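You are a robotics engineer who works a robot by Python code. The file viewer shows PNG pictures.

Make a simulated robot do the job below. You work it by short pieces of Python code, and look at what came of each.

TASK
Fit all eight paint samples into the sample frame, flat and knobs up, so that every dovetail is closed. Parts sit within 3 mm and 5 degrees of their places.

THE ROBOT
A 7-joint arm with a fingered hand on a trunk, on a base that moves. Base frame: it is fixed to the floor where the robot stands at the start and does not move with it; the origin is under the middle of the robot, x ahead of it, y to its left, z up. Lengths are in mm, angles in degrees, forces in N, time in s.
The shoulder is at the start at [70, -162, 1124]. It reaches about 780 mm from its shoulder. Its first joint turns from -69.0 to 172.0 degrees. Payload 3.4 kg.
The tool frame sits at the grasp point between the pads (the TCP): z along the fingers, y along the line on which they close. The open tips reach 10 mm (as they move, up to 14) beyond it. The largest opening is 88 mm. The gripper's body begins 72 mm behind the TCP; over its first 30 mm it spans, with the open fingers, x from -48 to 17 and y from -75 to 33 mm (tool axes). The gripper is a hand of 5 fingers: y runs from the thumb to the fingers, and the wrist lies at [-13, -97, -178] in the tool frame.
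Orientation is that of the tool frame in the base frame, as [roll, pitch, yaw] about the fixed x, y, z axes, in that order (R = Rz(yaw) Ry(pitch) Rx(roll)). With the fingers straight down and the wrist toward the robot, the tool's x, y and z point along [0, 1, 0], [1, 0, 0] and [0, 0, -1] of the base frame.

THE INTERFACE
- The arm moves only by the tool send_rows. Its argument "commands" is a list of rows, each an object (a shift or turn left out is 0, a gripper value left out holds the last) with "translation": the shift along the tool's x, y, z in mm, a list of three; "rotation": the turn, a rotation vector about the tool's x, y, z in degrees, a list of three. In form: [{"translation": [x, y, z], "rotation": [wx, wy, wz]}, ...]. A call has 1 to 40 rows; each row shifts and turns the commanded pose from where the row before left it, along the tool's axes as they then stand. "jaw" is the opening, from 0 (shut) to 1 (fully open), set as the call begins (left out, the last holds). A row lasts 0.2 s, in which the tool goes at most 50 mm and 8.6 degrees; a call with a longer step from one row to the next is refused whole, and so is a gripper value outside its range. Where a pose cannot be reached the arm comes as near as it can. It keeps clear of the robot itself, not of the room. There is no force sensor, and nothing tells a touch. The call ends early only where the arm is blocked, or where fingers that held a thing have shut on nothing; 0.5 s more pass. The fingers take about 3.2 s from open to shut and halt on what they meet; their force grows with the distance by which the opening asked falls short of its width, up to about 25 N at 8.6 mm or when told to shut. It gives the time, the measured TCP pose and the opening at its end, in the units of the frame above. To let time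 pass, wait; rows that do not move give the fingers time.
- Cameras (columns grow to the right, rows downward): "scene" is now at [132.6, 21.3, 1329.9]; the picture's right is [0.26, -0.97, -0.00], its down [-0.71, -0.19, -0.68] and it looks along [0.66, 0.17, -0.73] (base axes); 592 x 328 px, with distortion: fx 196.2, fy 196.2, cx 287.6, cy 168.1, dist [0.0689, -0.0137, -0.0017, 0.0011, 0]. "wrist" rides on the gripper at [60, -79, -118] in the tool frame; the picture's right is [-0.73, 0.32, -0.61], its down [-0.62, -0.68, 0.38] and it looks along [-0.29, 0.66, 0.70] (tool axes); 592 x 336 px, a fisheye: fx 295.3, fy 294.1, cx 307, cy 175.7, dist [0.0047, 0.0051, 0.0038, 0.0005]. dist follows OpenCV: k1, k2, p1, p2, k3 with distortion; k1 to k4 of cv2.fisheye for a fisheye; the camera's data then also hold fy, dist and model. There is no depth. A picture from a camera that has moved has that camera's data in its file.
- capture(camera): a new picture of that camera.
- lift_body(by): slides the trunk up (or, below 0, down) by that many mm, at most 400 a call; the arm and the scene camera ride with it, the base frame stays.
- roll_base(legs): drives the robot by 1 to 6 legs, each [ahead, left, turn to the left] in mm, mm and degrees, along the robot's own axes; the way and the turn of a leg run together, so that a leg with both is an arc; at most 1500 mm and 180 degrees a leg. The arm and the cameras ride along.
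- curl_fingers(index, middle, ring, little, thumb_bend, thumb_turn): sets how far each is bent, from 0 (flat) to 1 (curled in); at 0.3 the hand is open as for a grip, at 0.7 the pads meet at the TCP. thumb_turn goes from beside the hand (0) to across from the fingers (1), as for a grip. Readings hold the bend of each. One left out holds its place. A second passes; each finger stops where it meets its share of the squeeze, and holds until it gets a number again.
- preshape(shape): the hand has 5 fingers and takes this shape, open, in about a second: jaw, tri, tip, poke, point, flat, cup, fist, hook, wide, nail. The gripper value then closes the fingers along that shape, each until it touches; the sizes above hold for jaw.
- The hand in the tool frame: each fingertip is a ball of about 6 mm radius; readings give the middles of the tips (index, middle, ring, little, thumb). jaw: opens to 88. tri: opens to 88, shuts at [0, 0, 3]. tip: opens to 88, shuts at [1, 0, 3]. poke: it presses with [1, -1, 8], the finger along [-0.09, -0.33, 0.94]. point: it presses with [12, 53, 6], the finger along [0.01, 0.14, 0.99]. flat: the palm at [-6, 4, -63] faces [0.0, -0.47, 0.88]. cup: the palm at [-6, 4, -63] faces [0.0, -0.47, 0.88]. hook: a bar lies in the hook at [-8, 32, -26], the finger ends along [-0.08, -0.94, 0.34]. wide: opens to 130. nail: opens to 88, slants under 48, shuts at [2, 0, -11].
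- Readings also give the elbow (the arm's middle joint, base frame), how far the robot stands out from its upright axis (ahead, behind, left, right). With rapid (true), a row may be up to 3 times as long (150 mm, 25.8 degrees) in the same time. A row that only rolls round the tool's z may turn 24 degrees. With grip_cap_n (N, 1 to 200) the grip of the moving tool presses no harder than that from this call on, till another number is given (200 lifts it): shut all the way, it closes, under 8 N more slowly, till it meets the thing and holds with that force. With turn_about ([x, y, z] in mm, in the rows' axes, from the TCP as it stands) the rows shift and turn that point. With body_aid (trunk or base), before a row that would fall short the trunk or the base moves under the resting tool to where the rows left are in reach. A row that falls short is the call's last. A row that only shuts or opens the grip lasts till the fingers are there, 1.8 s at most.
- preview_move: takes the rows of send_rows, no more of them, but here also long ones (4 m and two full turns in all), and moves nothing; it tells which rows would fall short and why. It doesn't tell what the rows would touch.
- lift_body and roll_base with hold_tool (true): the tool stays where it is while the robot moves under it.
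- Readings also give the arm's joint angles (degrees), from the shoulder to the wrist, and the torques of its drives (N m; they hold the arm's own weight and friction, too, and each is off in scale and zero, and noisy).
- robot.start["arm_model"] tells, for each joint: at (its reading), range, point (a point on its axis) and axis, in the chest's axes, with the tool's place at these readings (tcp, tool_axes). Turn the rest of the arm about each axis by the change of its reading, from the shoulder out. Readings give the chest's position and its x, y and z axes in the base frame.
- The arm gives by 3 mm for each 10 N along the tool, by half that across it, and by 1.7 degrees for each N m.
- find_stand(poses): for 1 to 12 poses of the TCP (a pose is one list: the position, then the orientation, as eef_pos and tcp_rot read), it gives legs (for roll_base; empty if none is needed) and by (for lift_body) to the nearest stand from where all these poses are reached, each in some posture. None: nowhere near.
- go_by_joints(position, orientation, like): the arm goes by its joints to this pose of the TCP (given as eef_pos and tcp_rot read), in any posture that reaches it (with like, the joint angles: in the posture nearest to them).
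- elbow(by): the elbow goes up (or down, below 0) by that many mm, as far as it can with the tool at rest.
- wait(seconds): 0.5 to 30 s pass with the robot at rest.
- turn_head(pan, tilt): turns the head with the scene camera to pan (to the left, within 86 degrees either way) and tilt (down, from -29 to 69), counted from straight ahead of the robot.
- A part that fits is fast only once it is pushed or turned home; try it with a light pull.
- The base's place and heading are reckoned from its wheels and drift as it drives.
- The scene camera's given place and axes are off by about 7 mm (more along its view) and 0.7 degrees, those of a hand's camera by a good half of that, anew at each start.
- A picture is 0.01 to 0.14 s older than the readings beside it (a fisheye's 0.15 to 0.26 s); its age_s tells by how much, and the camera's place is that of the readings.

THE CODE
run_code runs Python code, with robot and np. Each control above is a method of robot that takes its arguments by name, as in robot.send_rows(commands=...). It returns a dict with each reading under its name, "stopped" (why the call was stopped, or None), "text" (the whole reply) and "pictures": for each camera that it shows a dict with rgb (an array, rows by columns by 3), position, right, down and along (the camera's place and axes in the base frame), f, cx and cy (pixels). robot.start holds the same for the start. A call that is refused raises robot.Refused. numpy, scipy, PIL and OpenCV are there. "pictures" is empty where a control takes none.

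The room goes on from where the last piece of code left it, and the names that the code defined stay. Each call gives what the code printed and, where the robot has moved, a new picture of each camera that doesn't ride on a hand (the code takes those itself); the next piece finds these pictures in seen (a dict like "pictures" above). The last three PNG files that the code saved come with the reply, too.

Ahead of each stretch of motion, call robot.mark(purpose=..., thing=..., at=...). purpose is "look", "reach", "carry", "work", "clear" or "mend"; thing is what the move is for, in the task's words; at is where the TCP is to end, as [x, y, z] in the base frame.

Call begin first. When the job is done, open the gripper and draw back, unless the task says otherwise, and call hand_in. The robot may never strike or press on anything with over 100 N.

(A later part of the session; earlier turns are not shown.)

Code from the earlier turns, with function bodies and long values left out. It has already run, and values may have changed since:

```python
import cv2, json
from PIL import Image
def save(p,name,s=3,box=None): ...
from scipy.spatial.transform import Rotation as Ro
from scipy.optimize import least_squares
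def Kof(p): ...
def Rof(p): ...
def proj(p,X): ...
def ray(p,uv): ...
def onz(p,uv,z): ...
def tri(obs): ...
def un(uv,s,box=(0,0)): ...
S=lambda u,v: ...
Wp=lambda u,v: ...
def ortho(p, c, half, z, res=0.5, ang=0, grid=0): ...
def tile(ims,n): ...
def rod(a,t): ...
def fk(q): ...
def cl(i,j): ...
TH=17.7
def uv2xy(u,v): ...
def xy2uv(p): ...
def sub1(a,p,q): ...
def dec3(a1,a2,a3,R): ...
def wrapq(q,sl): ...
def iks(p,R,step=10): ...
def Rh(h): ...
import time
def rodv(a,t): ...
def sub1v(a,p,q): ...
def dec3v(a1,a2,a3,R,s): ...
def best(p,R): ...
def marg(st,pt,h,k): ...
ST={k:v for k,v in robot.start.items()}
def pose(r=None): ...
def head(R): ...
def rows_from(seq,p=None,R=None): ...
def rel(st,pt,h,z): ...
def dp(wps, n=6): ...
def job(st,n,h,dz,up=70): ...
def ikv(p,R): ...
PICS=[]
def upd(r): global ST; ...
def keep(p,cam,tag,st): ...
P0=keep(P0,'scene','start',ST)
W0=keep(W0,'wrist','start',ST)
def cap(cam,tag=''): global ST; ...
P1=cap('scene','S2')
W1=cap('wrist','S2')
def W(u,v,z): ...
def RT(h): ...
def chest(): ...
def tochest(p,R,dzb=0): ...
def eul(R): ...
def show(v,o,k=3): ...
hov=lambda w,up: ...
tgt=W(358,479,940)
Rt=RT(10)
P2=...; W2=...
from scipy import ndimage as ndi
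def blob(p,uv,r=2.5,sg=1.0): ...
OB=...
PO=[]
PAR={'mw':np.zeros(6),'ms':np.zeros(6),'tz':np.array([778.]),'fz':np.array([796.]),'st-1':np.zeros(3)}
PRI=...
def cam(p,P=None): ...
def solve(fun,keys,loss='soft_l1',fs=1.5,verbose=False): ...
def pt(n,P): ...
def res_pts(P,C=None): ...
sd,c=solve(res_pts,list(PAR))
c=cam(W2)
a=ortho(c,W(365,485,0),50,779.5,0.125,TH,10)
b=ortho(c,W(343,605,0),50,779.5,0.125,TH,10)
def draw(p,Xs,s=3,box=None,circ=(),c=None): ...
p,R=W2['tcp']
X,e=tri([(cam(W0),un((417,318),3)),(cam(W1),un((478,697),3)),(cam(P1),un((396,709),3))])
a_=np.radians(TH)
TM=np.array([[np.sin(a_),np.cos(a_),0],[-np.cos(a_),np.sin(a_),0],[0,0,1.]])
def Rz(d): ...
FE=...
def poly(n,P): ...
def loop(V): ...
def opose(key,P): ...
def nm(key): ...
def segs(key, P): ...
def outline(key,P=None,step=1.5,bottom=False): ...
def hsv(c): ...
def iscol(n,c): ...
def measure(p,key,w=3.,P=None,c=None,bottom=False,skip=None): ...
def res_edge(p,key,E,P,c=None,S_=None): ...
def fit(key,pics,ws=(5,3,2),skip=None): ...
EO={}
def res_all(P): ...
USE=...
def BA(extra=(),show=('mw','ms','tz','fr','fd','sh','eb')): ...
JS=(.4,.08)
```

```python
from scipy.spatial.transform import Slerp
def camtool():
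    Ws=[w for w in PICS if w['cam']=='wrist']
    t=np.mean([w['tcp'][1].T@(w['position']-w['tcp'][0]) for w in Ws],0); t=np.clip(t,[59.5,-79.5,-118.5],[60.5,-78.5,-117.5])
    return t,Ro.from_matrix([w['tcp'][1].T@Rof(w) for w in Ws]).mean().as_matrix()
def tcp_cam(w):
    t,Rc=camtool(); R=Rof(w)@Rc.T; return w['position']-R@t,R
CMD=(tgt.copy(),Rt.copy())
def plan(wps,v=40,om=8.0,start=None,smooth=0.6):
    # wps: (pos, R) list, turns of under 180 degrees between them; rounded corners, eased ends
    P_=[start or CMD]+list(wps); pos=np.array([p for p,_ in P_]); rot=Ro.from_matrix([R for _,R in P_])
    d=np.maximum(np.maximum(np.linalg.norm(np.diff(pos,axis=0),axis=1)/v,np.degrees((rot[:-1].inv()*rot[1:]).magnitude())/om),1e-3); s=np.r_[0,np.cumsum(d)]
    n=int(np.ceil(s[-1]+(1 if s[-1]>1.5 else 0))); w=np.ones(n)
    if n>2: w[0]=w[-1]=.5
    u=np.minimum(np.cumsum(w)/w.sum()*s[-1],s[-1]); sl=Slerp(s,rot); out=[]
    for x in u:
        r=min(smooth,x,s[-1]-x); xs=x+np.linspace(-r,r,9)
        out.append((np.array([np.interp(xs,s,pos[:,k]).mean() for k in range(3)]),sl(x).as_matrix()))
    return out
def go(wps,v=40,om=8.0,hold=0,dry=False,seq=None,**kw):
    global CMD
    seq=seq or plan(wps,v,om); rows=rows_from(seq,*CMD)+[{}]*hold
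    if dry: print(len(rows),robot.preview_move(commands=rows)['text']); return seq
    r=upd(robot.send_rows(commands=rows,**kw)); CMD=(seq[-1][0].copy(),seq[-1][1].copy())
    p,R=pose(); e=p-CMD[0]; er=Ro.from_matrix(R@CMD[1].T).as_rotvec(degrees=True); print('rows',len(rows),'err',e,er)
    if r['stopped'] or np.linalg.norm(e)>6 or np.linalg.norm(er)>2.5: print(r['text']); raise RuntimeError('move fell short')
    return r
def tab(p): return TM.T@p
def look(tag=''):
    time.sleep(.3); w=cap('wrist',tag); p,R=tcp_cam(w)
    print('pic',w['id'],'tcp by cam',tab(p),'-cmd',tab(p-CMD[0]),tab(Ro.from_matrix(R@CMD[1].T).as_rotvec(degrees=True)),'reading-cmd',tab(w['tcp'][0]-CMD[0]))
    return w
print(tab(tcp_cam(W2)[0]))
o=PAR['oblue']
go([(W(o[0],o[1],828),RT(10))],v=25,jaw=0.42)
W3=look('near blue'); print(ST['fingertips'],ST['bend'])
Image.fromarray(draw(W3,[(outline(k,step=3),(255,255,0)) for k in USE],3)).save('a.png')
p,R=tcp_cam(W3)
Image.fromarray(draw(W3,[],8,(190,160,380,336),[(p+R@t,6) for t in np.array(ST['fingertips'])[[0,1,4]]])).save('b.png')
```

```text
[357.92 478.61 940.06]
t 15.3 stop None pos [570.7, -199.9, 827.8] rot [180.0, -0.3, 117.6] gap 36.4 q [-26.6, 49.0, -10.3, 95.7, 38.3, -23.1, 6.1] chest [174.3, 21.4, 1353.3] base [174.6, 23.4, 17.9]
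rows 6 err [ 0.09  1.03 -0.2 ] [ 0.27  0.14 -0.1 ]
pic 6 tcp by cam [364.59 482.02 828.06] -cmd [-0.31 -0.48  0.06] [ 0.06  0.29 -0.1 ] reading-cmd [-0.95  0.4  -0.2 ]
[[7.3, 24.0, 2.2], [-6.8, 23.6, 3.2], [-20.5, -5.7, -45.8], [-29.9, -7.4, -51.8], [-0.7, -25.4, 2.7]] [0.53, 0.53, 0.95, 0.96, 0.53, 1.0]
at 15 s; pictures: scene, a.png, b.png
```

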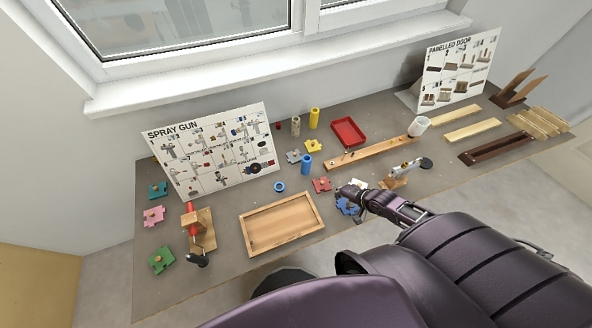

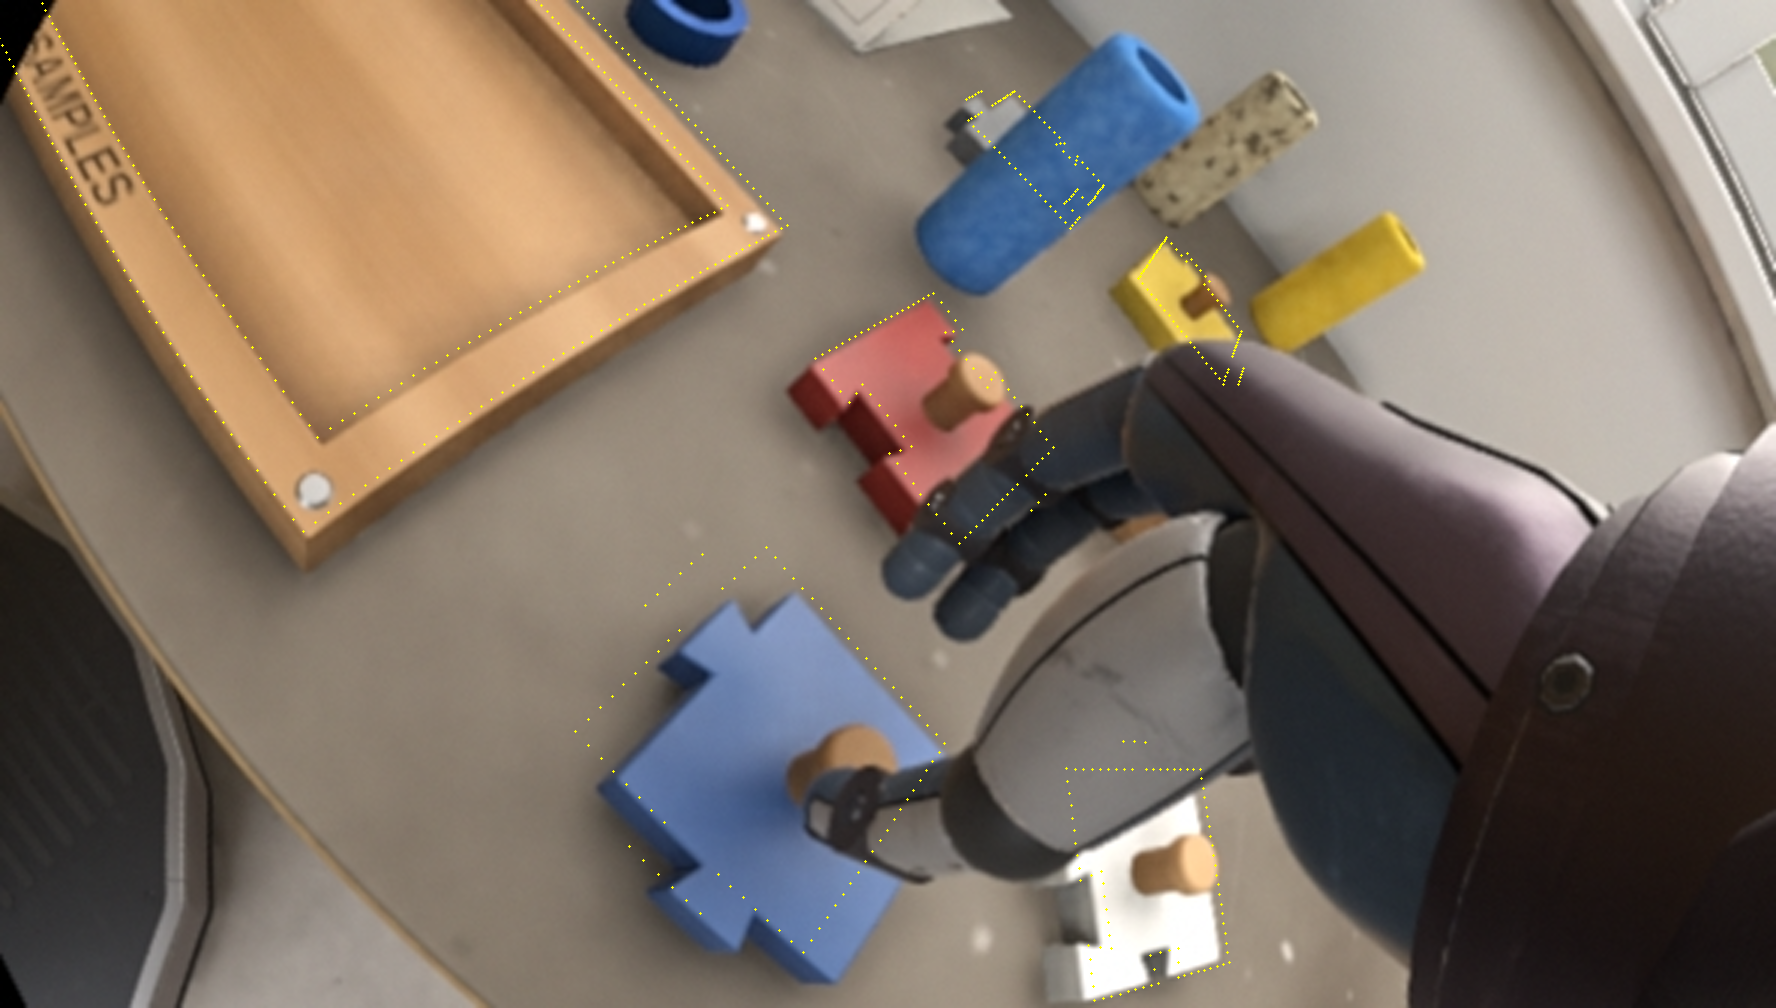

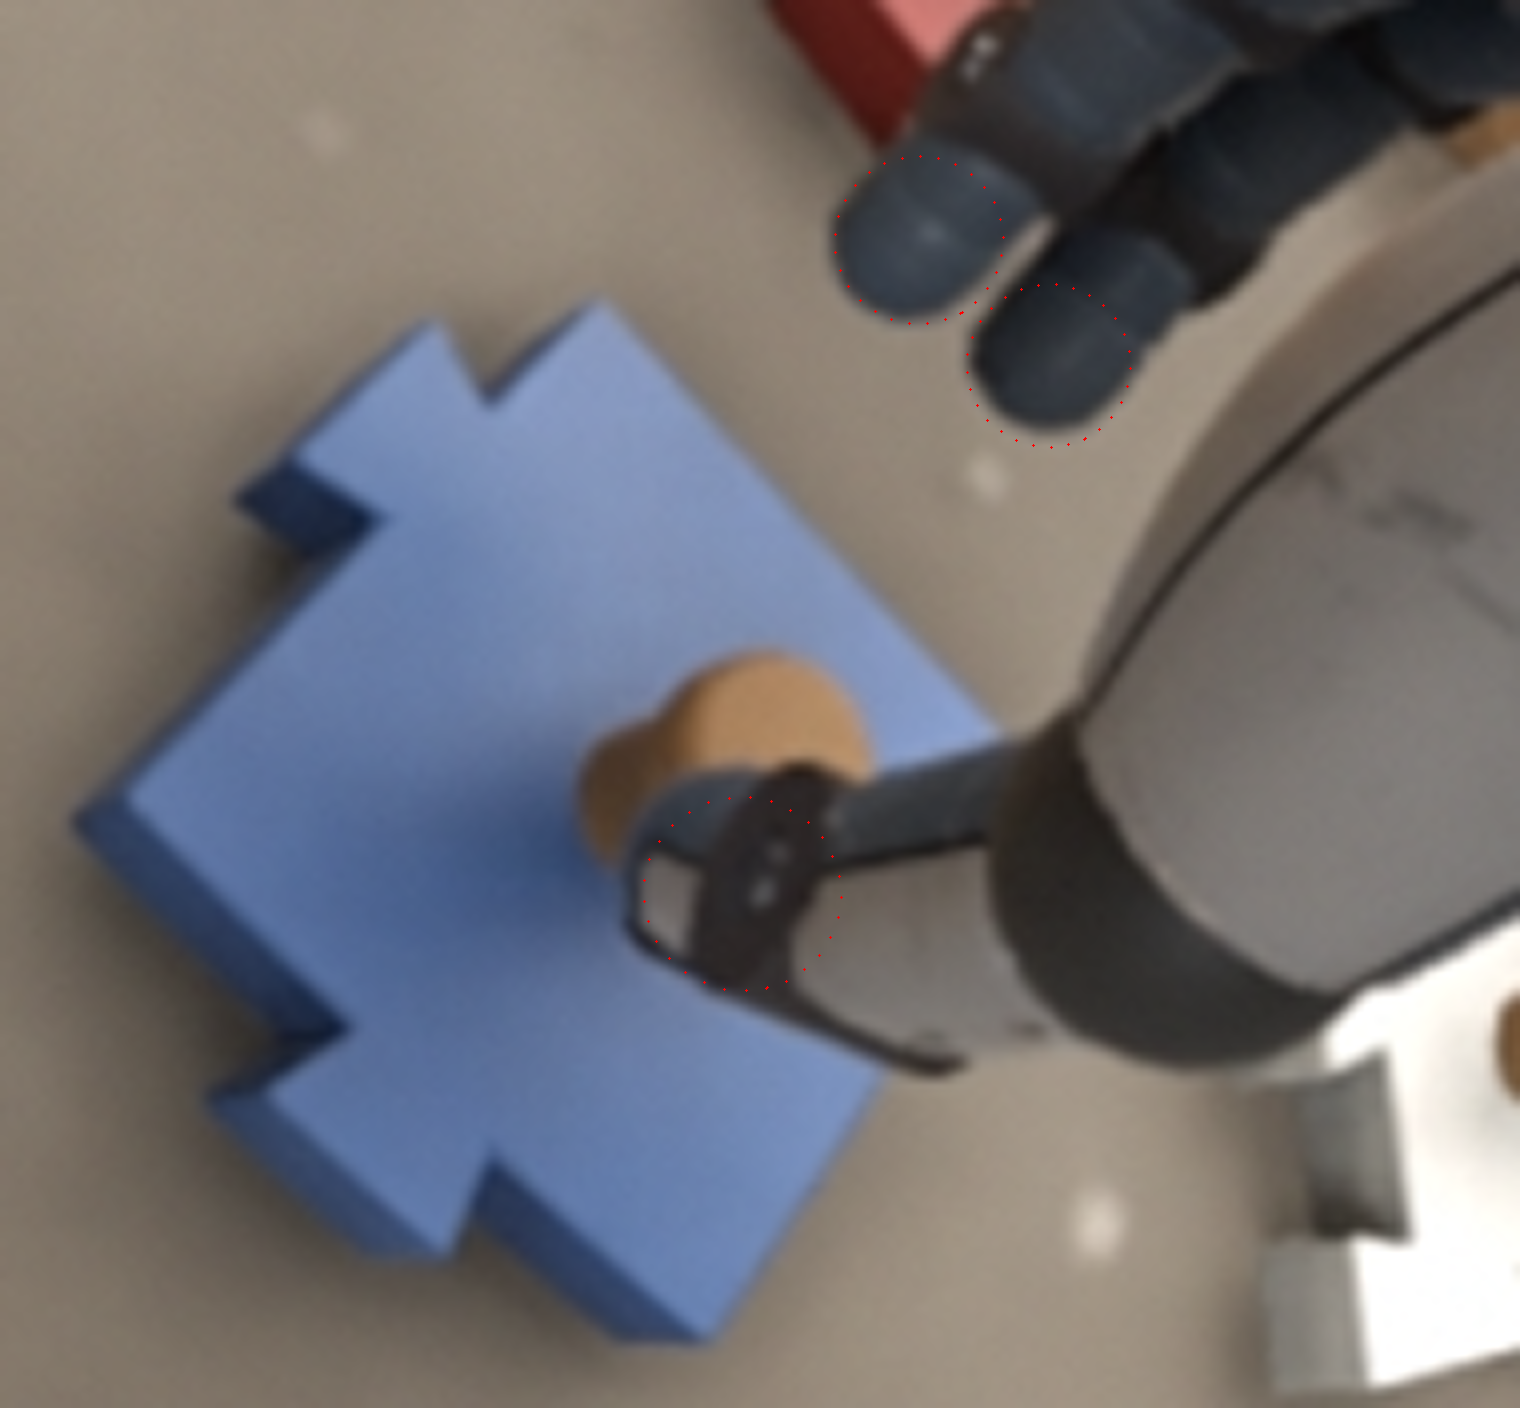

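```python
P3=cap('scene','near blue'); W3b=look('near blue again')
def coarse(key,p,rng=20,ang=15,z=None):
    c=cam(p); x=PAR[key]; t,R=opose(key,PAR); im=ortho(c,TM@t,70,t[2],0.5,TH); m=iscol(nm(key),im.reshape(-1,3)).reshape(im.shape[:2]).astype(np.float32); bs=None
    a0=x[2] if len(x)==3 else x[3]
    for a in np.arange(-ang,ang+.1,1):
        V=poly(nm(key),PAR)@Rz(a0+a)[:2,:2].T; n=int((70-rng)*4); T=np.zeros((n,n),np.uint8); cv2.fillPoly(T,[np.round((np.c_[V[:,0],-V[:,1]]*2+n/2-.5)*16).astype(np.int32)],1,shift=4)
        sc=cv2.matchTemplate(m,T.astype(np.float32),cv2.TM_CCORR); i=np.unravel_index(sc.argmax(),sc.shape)
        if bs is None or sc[i]>bs[0]: bs=(sc[i],i[1]/2-rng,rng-i[0]/2,a)
    x=x.copy(); x[:2]+=bs[1:3]; x[2 if len(x)==3 else 3]+=bs[3]; PAR[key]=x; print('coarse',key,np.array(bs[1:]))
PAR['oblue_2']=PAR['oblue'].copy(); coarse('oblue_2',W3); fit('oblue_2',[W3]); fit('oblue_2',[W3b])
ims=[draw(p,[(outline('oblue',step=6),(255,255,0)),(outline('oblue_2',step=6),(255,0,0))],10,(300,165,390,235)) for p in(P2,P3)]
Image.fromarray(np.hstack(ims)).save('a.png')
for k in('fr','ored','owhite','oyellow','ogrey'): USE[k].append(6)
USE['oblue_2']=[6]
PAR['j6']=np.zeros(6)
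def addpts(p,r=2.5,mins=2.5):
    c=cam(p); got=[]
    for n in OB:
        if n[0]!='t' or any(m==n and i==p['id'] for m,i,_ in PO): continue
        X=pt(n,PAR); uv=proj(c,X)[0]; d=np.linalg.norm(X-c['position'])
        if not(8<uv[0]<584 and 8<uv[1]<320) or (X-c['position'])@c['along']<30: continue
        b,s=blob(p,uv,r,1.0 if d>260 else 2.0); h,sa,v=hsv(p['rgb'][int(b[1])-6:int(b[1])+7,int(b[0])-6:int(b[0])+7].reshape(-1,3)).T
        if s>mins and np.mean((abs(h-32)<20)&(sa>.05)&(sa<.3)&(v>.3))>.95: PO.append((n,p['id'],b)); got.append((n,(b-uv).round(1).tolist()))
    print(got)
def reg(p,keys,ws=(5,3,2),sig=(3,.3)):
    k='j%d'%p['id']; PAR.setdefault(k,np.zeros(6)); PRI[k]=(np.zeros(6),np.r_[[sig[0]]*3,[sig[1]]*3])
    for w in ws:
        Es={q:measure(p,q,w) for q in keys}; SS={q:segs(q,PAR) for q in keys}
        def f(P): c=cam(p,P); return np.concatenate([res_edge(p,q,E,P,c,SS[q]) for q,E in Es.items() if E is not None])
        sd,_=solve(f,[k],'cauchy' if w<=3 else 'soft_l1')
    print('reg',p['id'],'shift',tab(p['R0']@PAR[k][:3]),'turn',tab(p['R0']@PAR[k][3:]),'n',len(f(PAR)),'mad %.2f'%(np.median(np.abs(f(PAR)))*.3))
reg(W3,['fr','ored']); addpts(W3); fit('oblue_2',[W3]); fit('owhite',[P0,P1,W2,W3]); fit('oyellow',[P1,P2,W2,W3])
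BA(['oblue','oblue_2','j5','j6','j1','j3'])
Image.fromarray(draw(W3,[(outline(k,step=3),(255,255,0)) for k in USE if k!='oblue'],3)).save('b.png')
```

```text
pic 8 tcp by cam [364.5  481.97 828.02] -cmd [-0.4  -0.54  0.02] [ 0.03  0.29 -0.1 ] reading-cmd [-0.95  0.4  -0.2 ]
coarse oblue_2 [11.  -3.5 -1. ]
oblue_2 [376.87 481.32 -91.74] sd [0.05 0.03 0.09] n 99 mad px 0.20
oblue_2 [376.9 481.3 -91.8] sd [0.05 0.03 0.09] n 100 mad px 0.23
reg 6 shift [ 0.25 -0.55  5.08] turn [-0.25  0.11  0.11] n 198 mad 0.09
[('tJ', [-0.4, -0.1]), ('tK', [0.2, -0.9])]
oblue_2 [377.28 481.81 -91.75] sd [0.05 0.03 0.08] n 107 mad px 0.13
owhite [479.38 532.82 131.25] sd [0.08 0.07 0.18] n 89 mad px 0.14
oyellow [396.86 803.71 -94.73] sd [1.51 0.31 0.93] n 35 mad px 0.24
mw [ 0.31  1.3  -2.57  0.22 -0.09 -0.05] [2.26 1.46 2.1  0.06 0.06 0.08]
ms [ 3.77  1.97 11.38 -0.14 -0.16 -0.04] [1.56 2.08 2.46 0.09 0.08 0.09]
tz [764.01] [2.7]
fr [123.06 516.31  -0.36 784.2 ] [1.48 1.43 0.09 2.69]
fd [132.99  66.72  13.73  12.38] [0.16 0.1  0.05 0.09]
sh [32.47  8.18  9.12  8.91  8.49  4.23  1.75  2.31 14.75] [0.06 0.07 0.06 0.07 0.06 0.17 0.13 0.26 0.09]
eb [0.57 0.26] [0.06 0.11]
oblue [365.22 482.39 -91.69] [1.54 1.47 0.14]
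oblue_2 [377.42 481.59 -91.78] [1.54 1.47 0.12]
j5 [-0.5   0.66  1.64  0.02  0.08 -0.05] [0.29 0.29 0.28 0.05 0.05 0.05]
j6 [ 1.15 -0.42 -1.87 -0.01  0.01 -0.04] [0.28 0.3  0.29 0.05 0.05 0.05]
j1 [-0.16  0.14  0.18  0.02 -0.02 -0.01] [0.37 0.38 0.35 0.06 0.06 0.06]
j3 [-0.49 -0.36  0.01 -0.01 -0.08  0.09] [0.34 0.38 0.35 0.06 0.05 0.05]
cost 351.2910475698559 time 16.176523685455322
at 15 s; pictures: a.png, b.png
```

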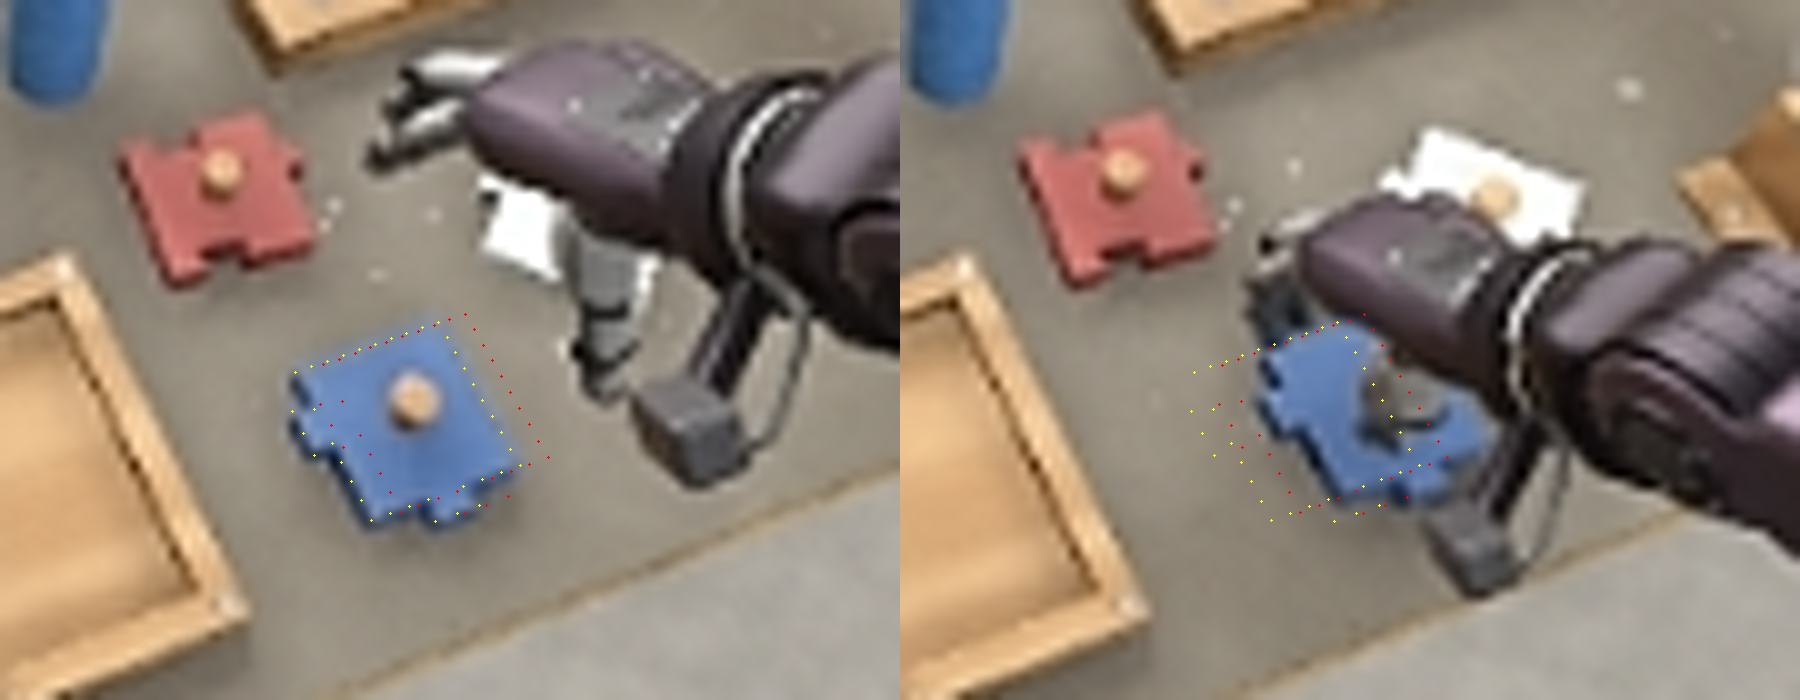

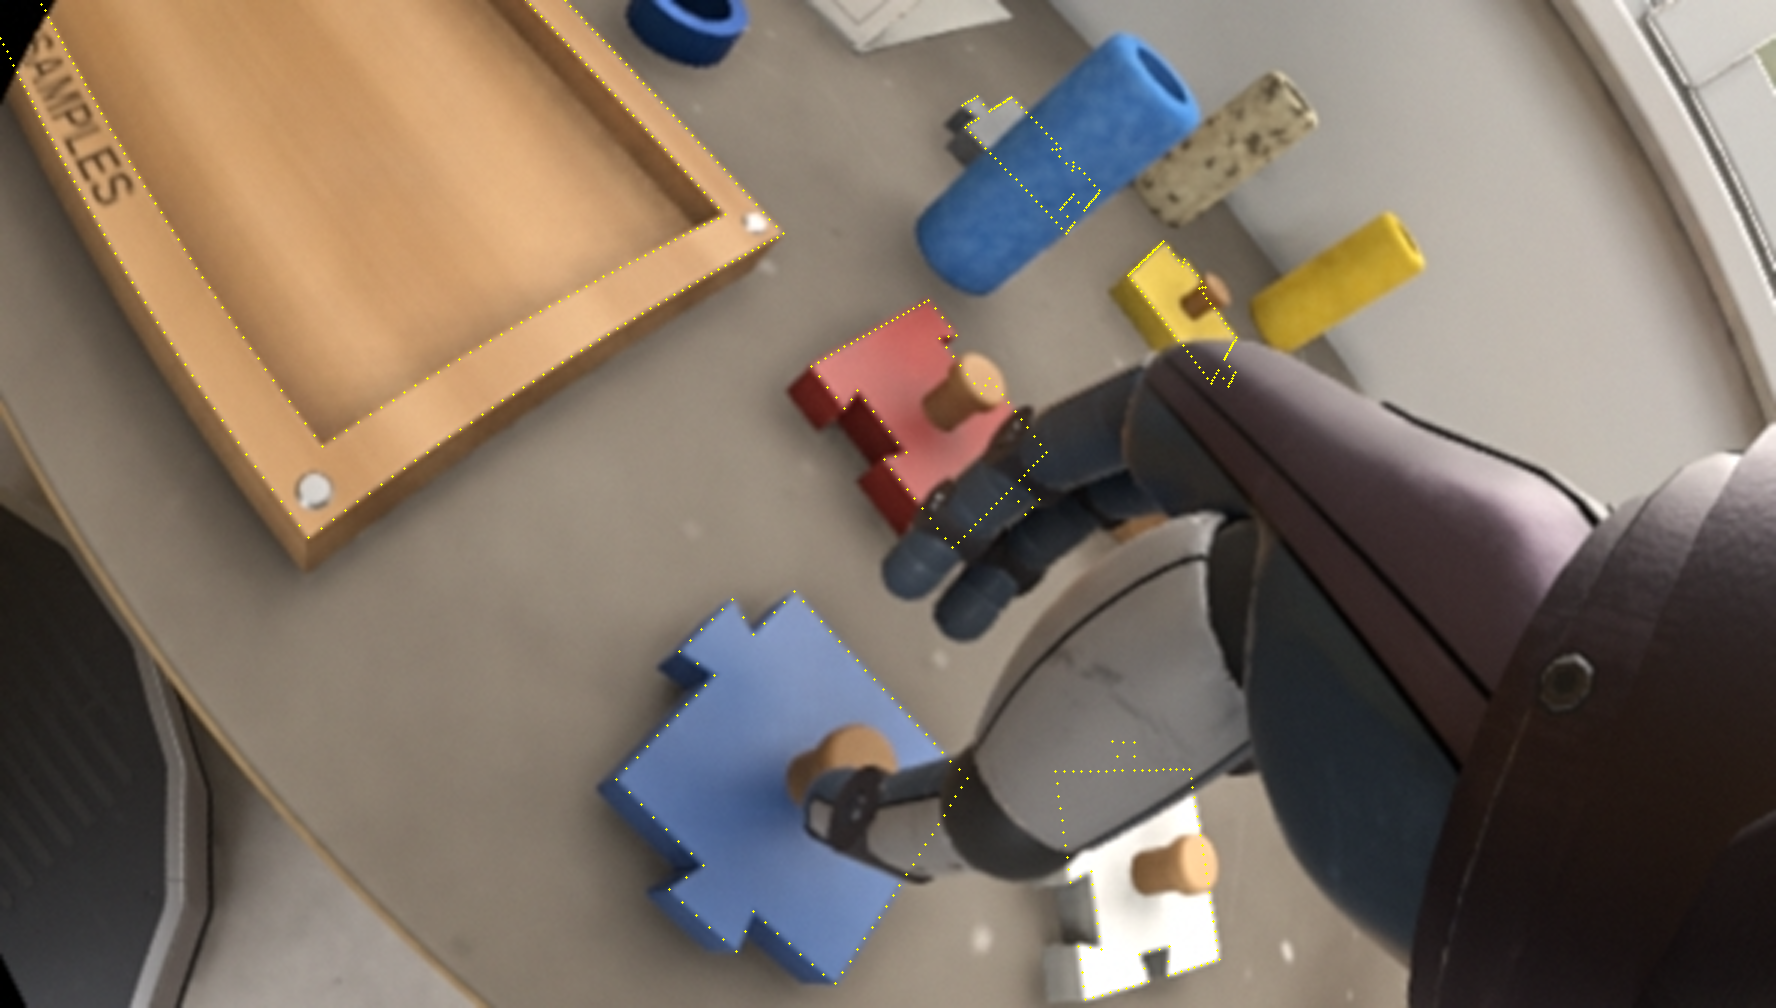

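```python
print([(p['id'],p['cam'],p['st']['t'],p['age_s']) for p in PICS])
upd(robot.wait(seconds=0.5))
W4=look('near blue 2'); P4=cap('scene'); print(W4['st']['t'],W4['age_s'])
for k in USE: USE[k]=[i for i in USE[k] if i!=6]
PO[:]=[x for x in PO if x[1]!=6]
for k in [k for k in EO if k[0]==6]: del EO[k]
coarse('oblue_2',W4,25); fit('oblue_2',[W4])
Image.fromarray(draw(W4,[(outline(k,step=3),(255,255,0)) for k in USE if k!='oblue'],3)).save('b.png')
ims=[draw(p,[(outline('oblue',step=6),(255,255,0)),(outline('oblue_2',step=6),(255,0,0))],10,(300,165,390,235)) for p in(P3,P4)]
Image.fromarray(np.hstack(ims)).save('a.png')
```

```text
[(0, 'scene', 0.0, 0.116), (1, 'wrist', 0.0, 0.229), (2, 'scene', 3.3, 0.095), (3, 'wrist', 3.3, 0.241), (4, 'scene', 13.6, 0.11), (5, 'wrist', 13.6, 0.256), (6, 'wrist', 15.3, 0.247), (7, 'scene', 15.3, 0.101), (8, 'wrist', 15.3, 0.247)]
t 15.8 stop None pos [570.7, -199.9, 828.1] rot [180.0, -0.3, 117.5] gap 36.4 q [-26.6, 49.0, -10.2, 95.7, 38.2, -23.2, 6.1] chest [174.3, 21.3, 1353.3] base [174.6, 23.4, 17.9]
pic 9 tcp by cam [364.52 481.91 828.33] -cmd [-0.38 -0.6   0.33] [ 0.02  0.26 -0.13] reading-cmd [-0.95  0.4   0.1 ]
15.8 0.226
coarse oblue_2 [18. -2.  1.]
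oblue_2 [396.04 480.77 -91.  ] sd [0.04 0.05 0.1 ] n 102 mad px 0.28
at 16 s; pictures: scene, b.png, a.png
```

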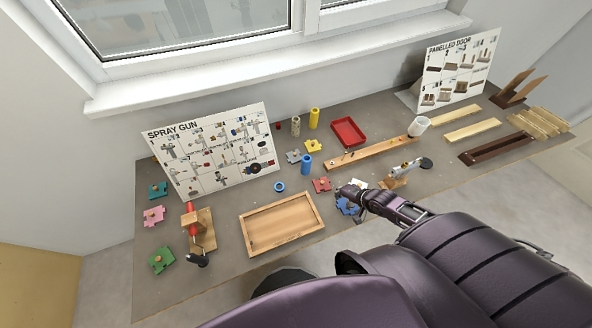

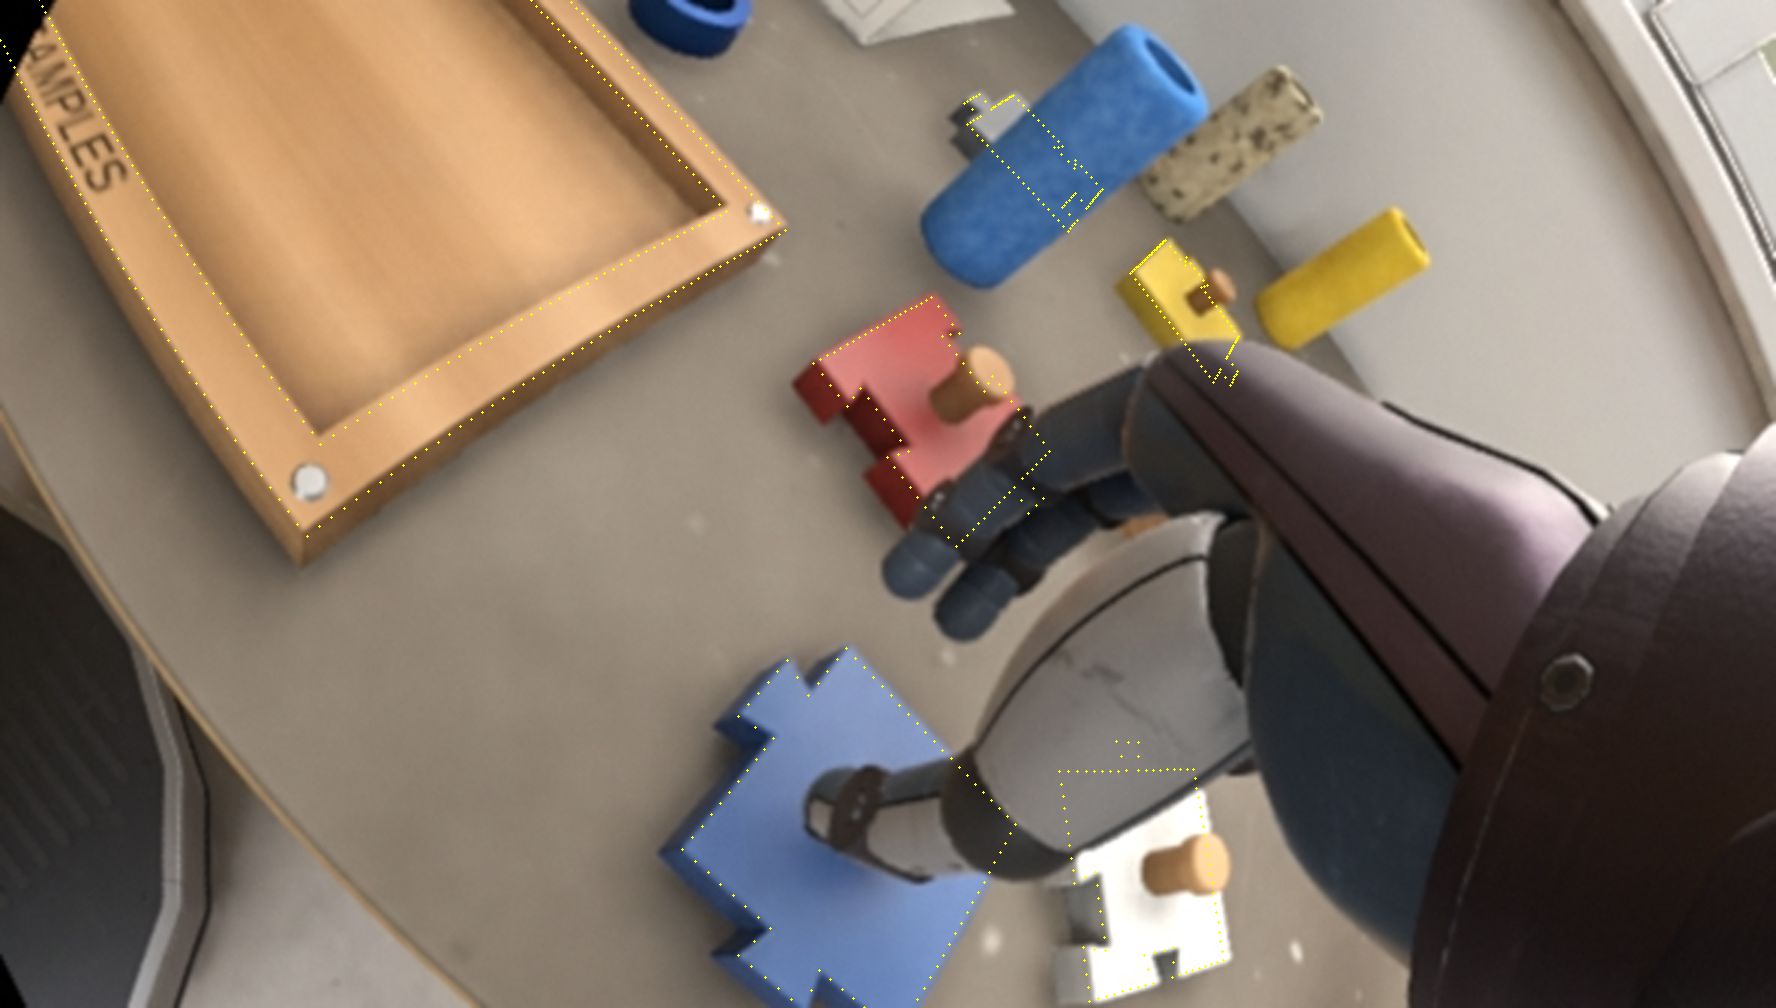

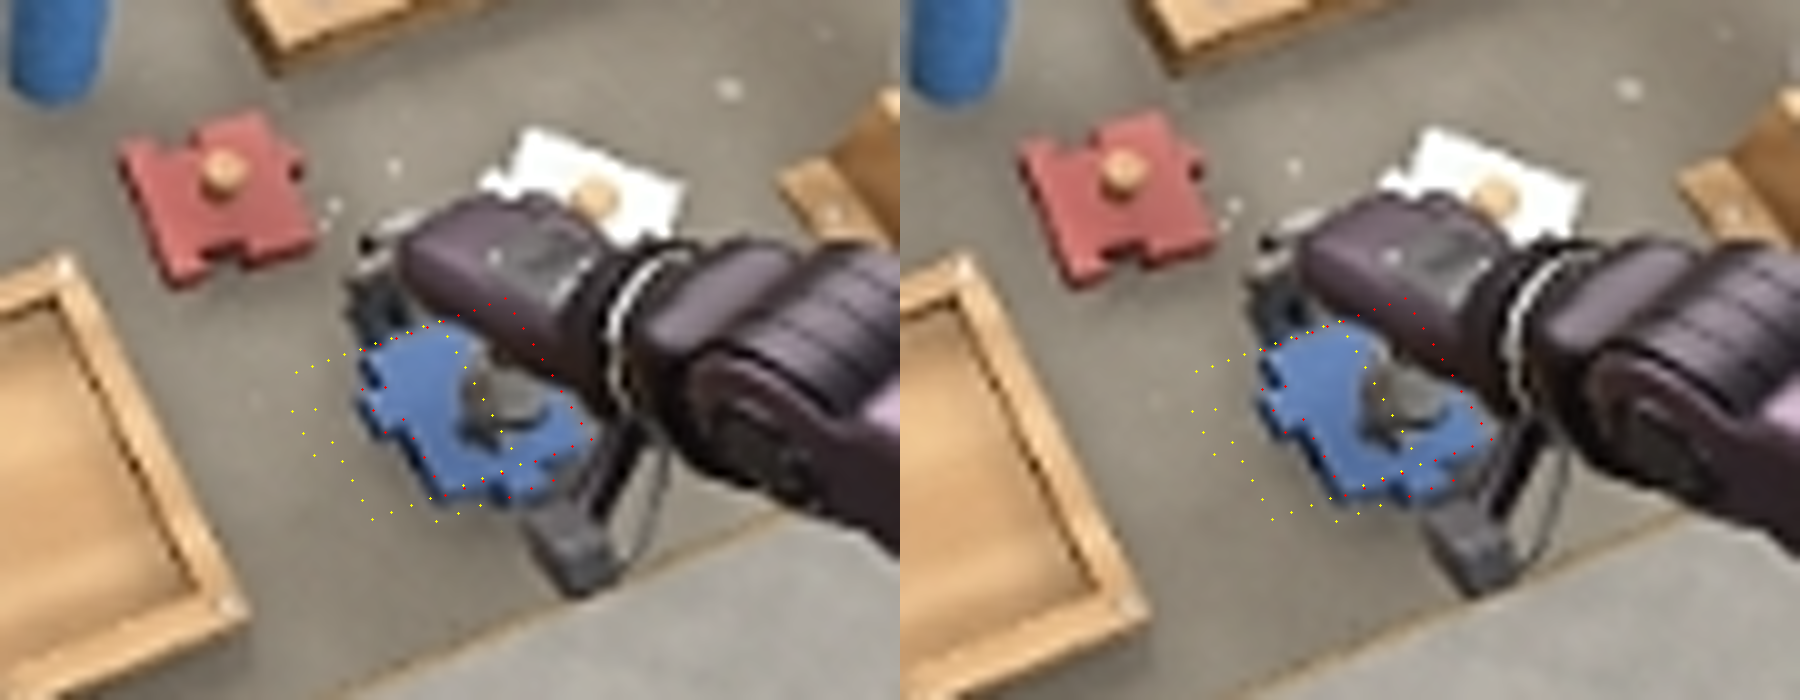

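```python
for k in('fr','ored','owhite','oyellow','ogrey'): USE[k].append(9)
USE['oblue_2']=[9]
reg(W4,['fr','ored']); addpts(W4); fit('oblue_2',[W4])
BA(show=()); BA(['oblue','oblue_2','owhite','j5','j9','j1','j3'])
def knob(key,prof,P=None):
    t,R=opose(key,P or PAR); a=np.linspace(0,2*np.pi,40)
    return np.concatenate([(np.c_[r*np.cos(a),r*np.sin(a),np.full(40,z)]@R.T+t)@TM.T for r,z in prof])
prof=[(6.5,0),(6.5,11),(8.8,20)]
a=draw(W4,[(knob('ored',prof),(0,255,255))],18,(300,108,350,150)); b=draw(W4,[(knob('owhite',prof),(0,0,255))],18,(370,268,420,310))
Image.fromarray(np.hstack([a,b])).save('a.png')
Image.fromarray(draw(W4,[(outline('oblue_2',step=1.5,bottom=True),(255,255,0))],9,(205,205,350,336))).save('b.png')
```

```text
reg 9 shift [ 0.61  0.74 -2.56] turn [-0.07  0.04  0.03] n 195 mad 0.07
[('tJ', [-0.1, 0.0])]
oblue_2 [395.72 480.43 -91.13] sd [0.03 0.04 0.08] n 103 mad px 0.10
cost 350.05760606831865 time 6.402567148208618
mw [ 1.12  1.02 -1.08  0.2  -0.    0.03] [2.26 1.46 2.1  0.06 0.06 0.08]
ms [ 3.5   0.43 12.6  -0.12 -0.06  0.04] [1.56 2.08 2.45 0.09 0.08 0.09]
tz [767.25] [2.69]
fr [124.14 517.06  -0.45 787.15] [1.47 1.42 0.09 2.69]
fd [132.39  66.39  13.69  12.27] [0.16 0.1  0.04 0.09]
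sh [32.34  8.16  8.95  8.9   8.48  4.15  1.6   2.27 14.6 ] [0.06 0.07 0.05 0.07 0.06 0.17 0.13 0.25 0.08]
eb [0.52 0.19] [0.06 0.11]
oblue [364.99 482.85 -91.77] [1.53 1.46 0.14]
oblue_2 [395.28 480.69 -91.34] [1.55 1.47 0.12]
owhite [479.47 533.18 131.06] [1.57 1.5  0.19]
j5 [ 0.16  0.   -0.06  0.02  0.02 -0.04] [0.29 0.29 0.28 0.05 0.05 0.05]
j9 [-0.25  0.02  0.14 -0.   -0.05  0.  ] [0.28 0.3  0.29 0.05 0.05 0.05]
j1 [-0.07  0.02 -0.04  0.03  0.02 -0.01] [0.37 0.38 0.35 0.06 0.06 0.06]
j3 [ 0.19 -0.02 -0.05 -0.04  0.02  0.05] [0.34 0.38 0.35 0.06 0.05 0.05]
cost 340.5011878389689 time 4.922751426696777
at 16 s; pictures: a.png, b.png
```

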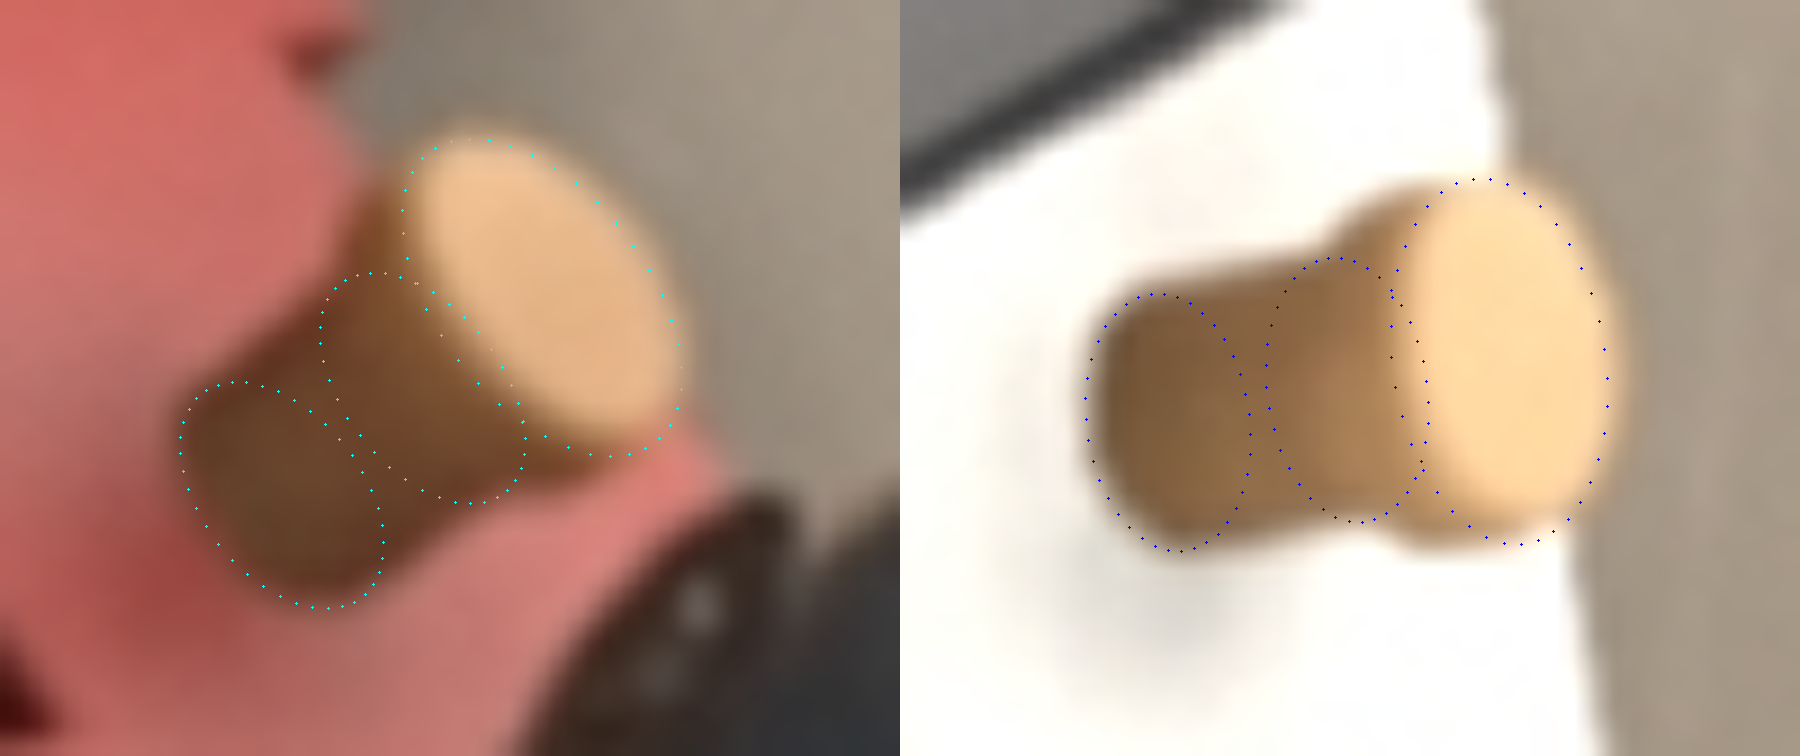

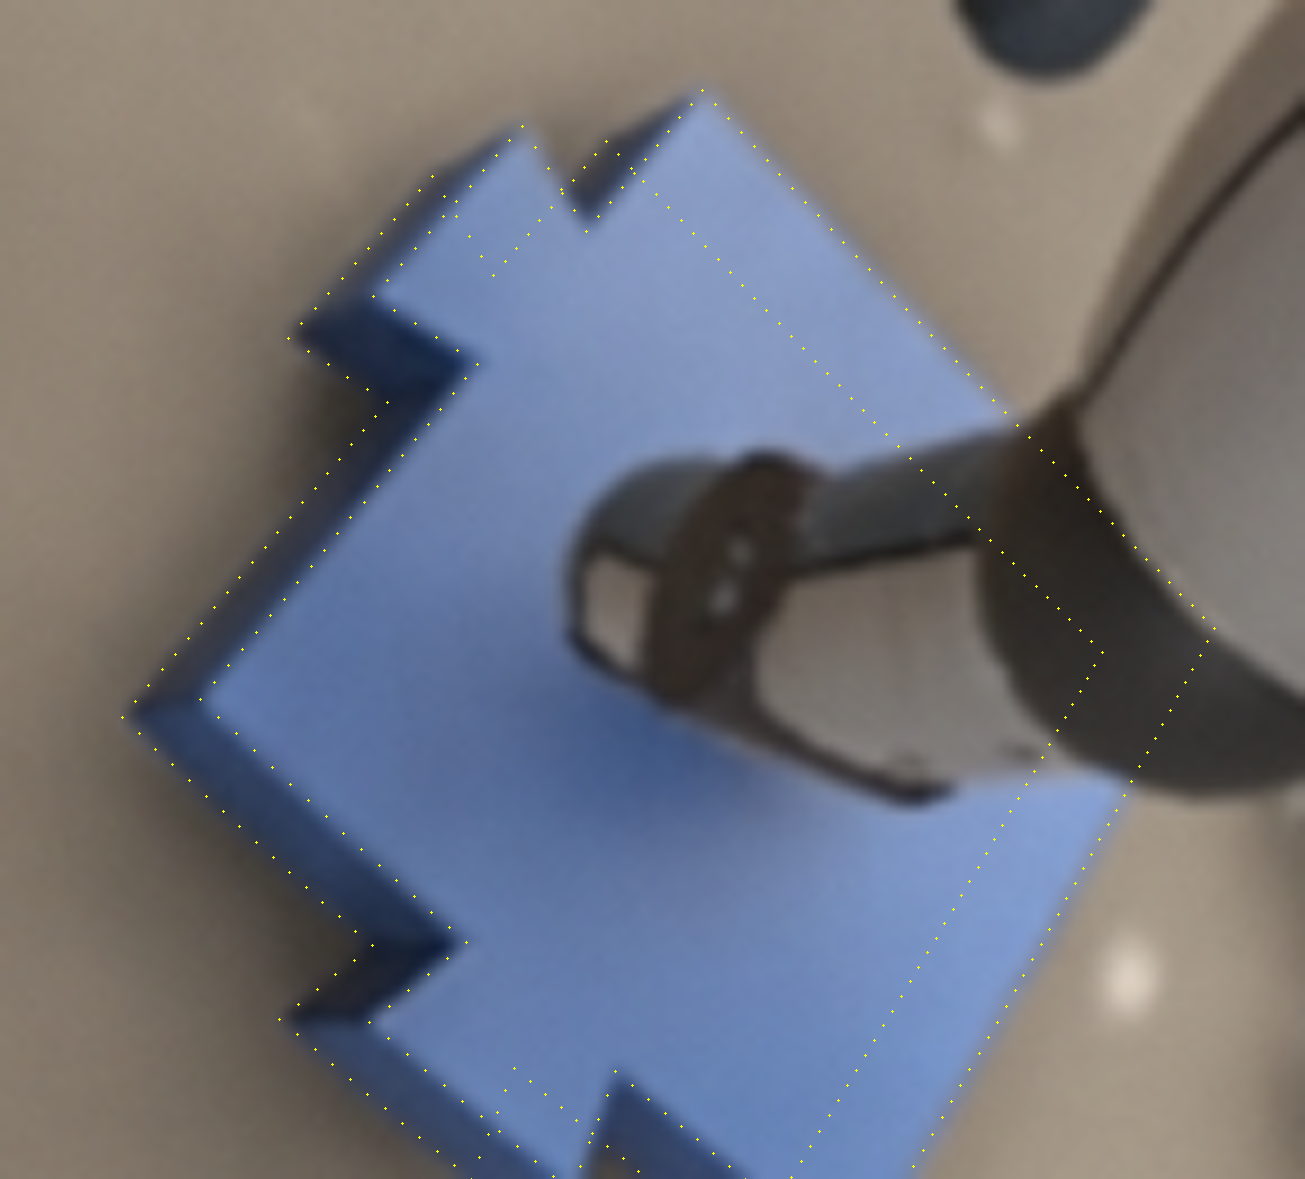

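```python
def look(tag='',wait=True):
    global ST
    if wait: r=robot.wait(seconds=0.5); ST={**ST,**{k:v for k,v in r.items() if k!='pictures'}}
    w=cap('wrist',tag); w['cmd']=CMD; p,R=tcp_cam(w)
    print('pic',w['id'],'tcp by cam',tab(p),'-cmd',tab(p-CMD[0]),tab(Ro.from_matrix(R@CMD[1].T).as_rotvec(degrees=True)),'gap',ST['finger_gap'])
    return w
o=PAR['oblue_2']; ZG=794.5
robot.mark(purpose='reach',thing='blue paint sample',at=[float(x) for x in W(o[0],o[1],ZG)])
go([(W(o[0]+.3,o[1],815),RT(10)),(W(o[0]+.3,o[1],ZG),RT(10))],v=14)
W5=look('at blue'); print(ST['fingertips'])
reg(W5,['fr','ored'],(2,1.5),(.5,.08)); fit('oblue_2',[W5],(3,2))
p,R=tcp_cam(W5)
Image.fromarray(draw(W5,[(outline('oblue_2'),(255,255,0))],8,(190,160,390,336),[(p+R@t,6) for t in np.array(ST['fingertips'])[[0,1,4]]])).save('b.png')
```

```text
t 17.2 stop None pos [579.2, -229.2, 795.7] rot [179.9, -0.2, 117.6] gap 36.7 q [-18.5, 53.4, -23.7, 82.2, 50.1, -11.1, -0.2] chest [173.9, 21.5, 1353.4] base [174.6, 23.4, 17.9]
rows 5 err [0.99 1.51 1.2 ] [ 0.22  0.   -0.1 ]
pic 11 tcp by cam [394.76 480.56 795.36] -cmd [-0.82 -0.13  0.86] [-0.02  0.27 -0.14] gap 36.7
[[7.3, 24.0, 2.2], [-6.8, 23.6, 3.2], [-20.5, -5.7, -45.8], [-29.9, -7.4, -51.8], [-0.7, -25.4, 2.7]]
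reg 11 shift [ 0.06  0.15 -0.95] turn [-0.02  0.04  0.01] n 184 mad 0.08
oblue_2 [395.48 480.52 -91.53] sd [0.04 0.03 0.06] n 87 mad px 0.20
at 18 s; pictures: scene, b.png
```

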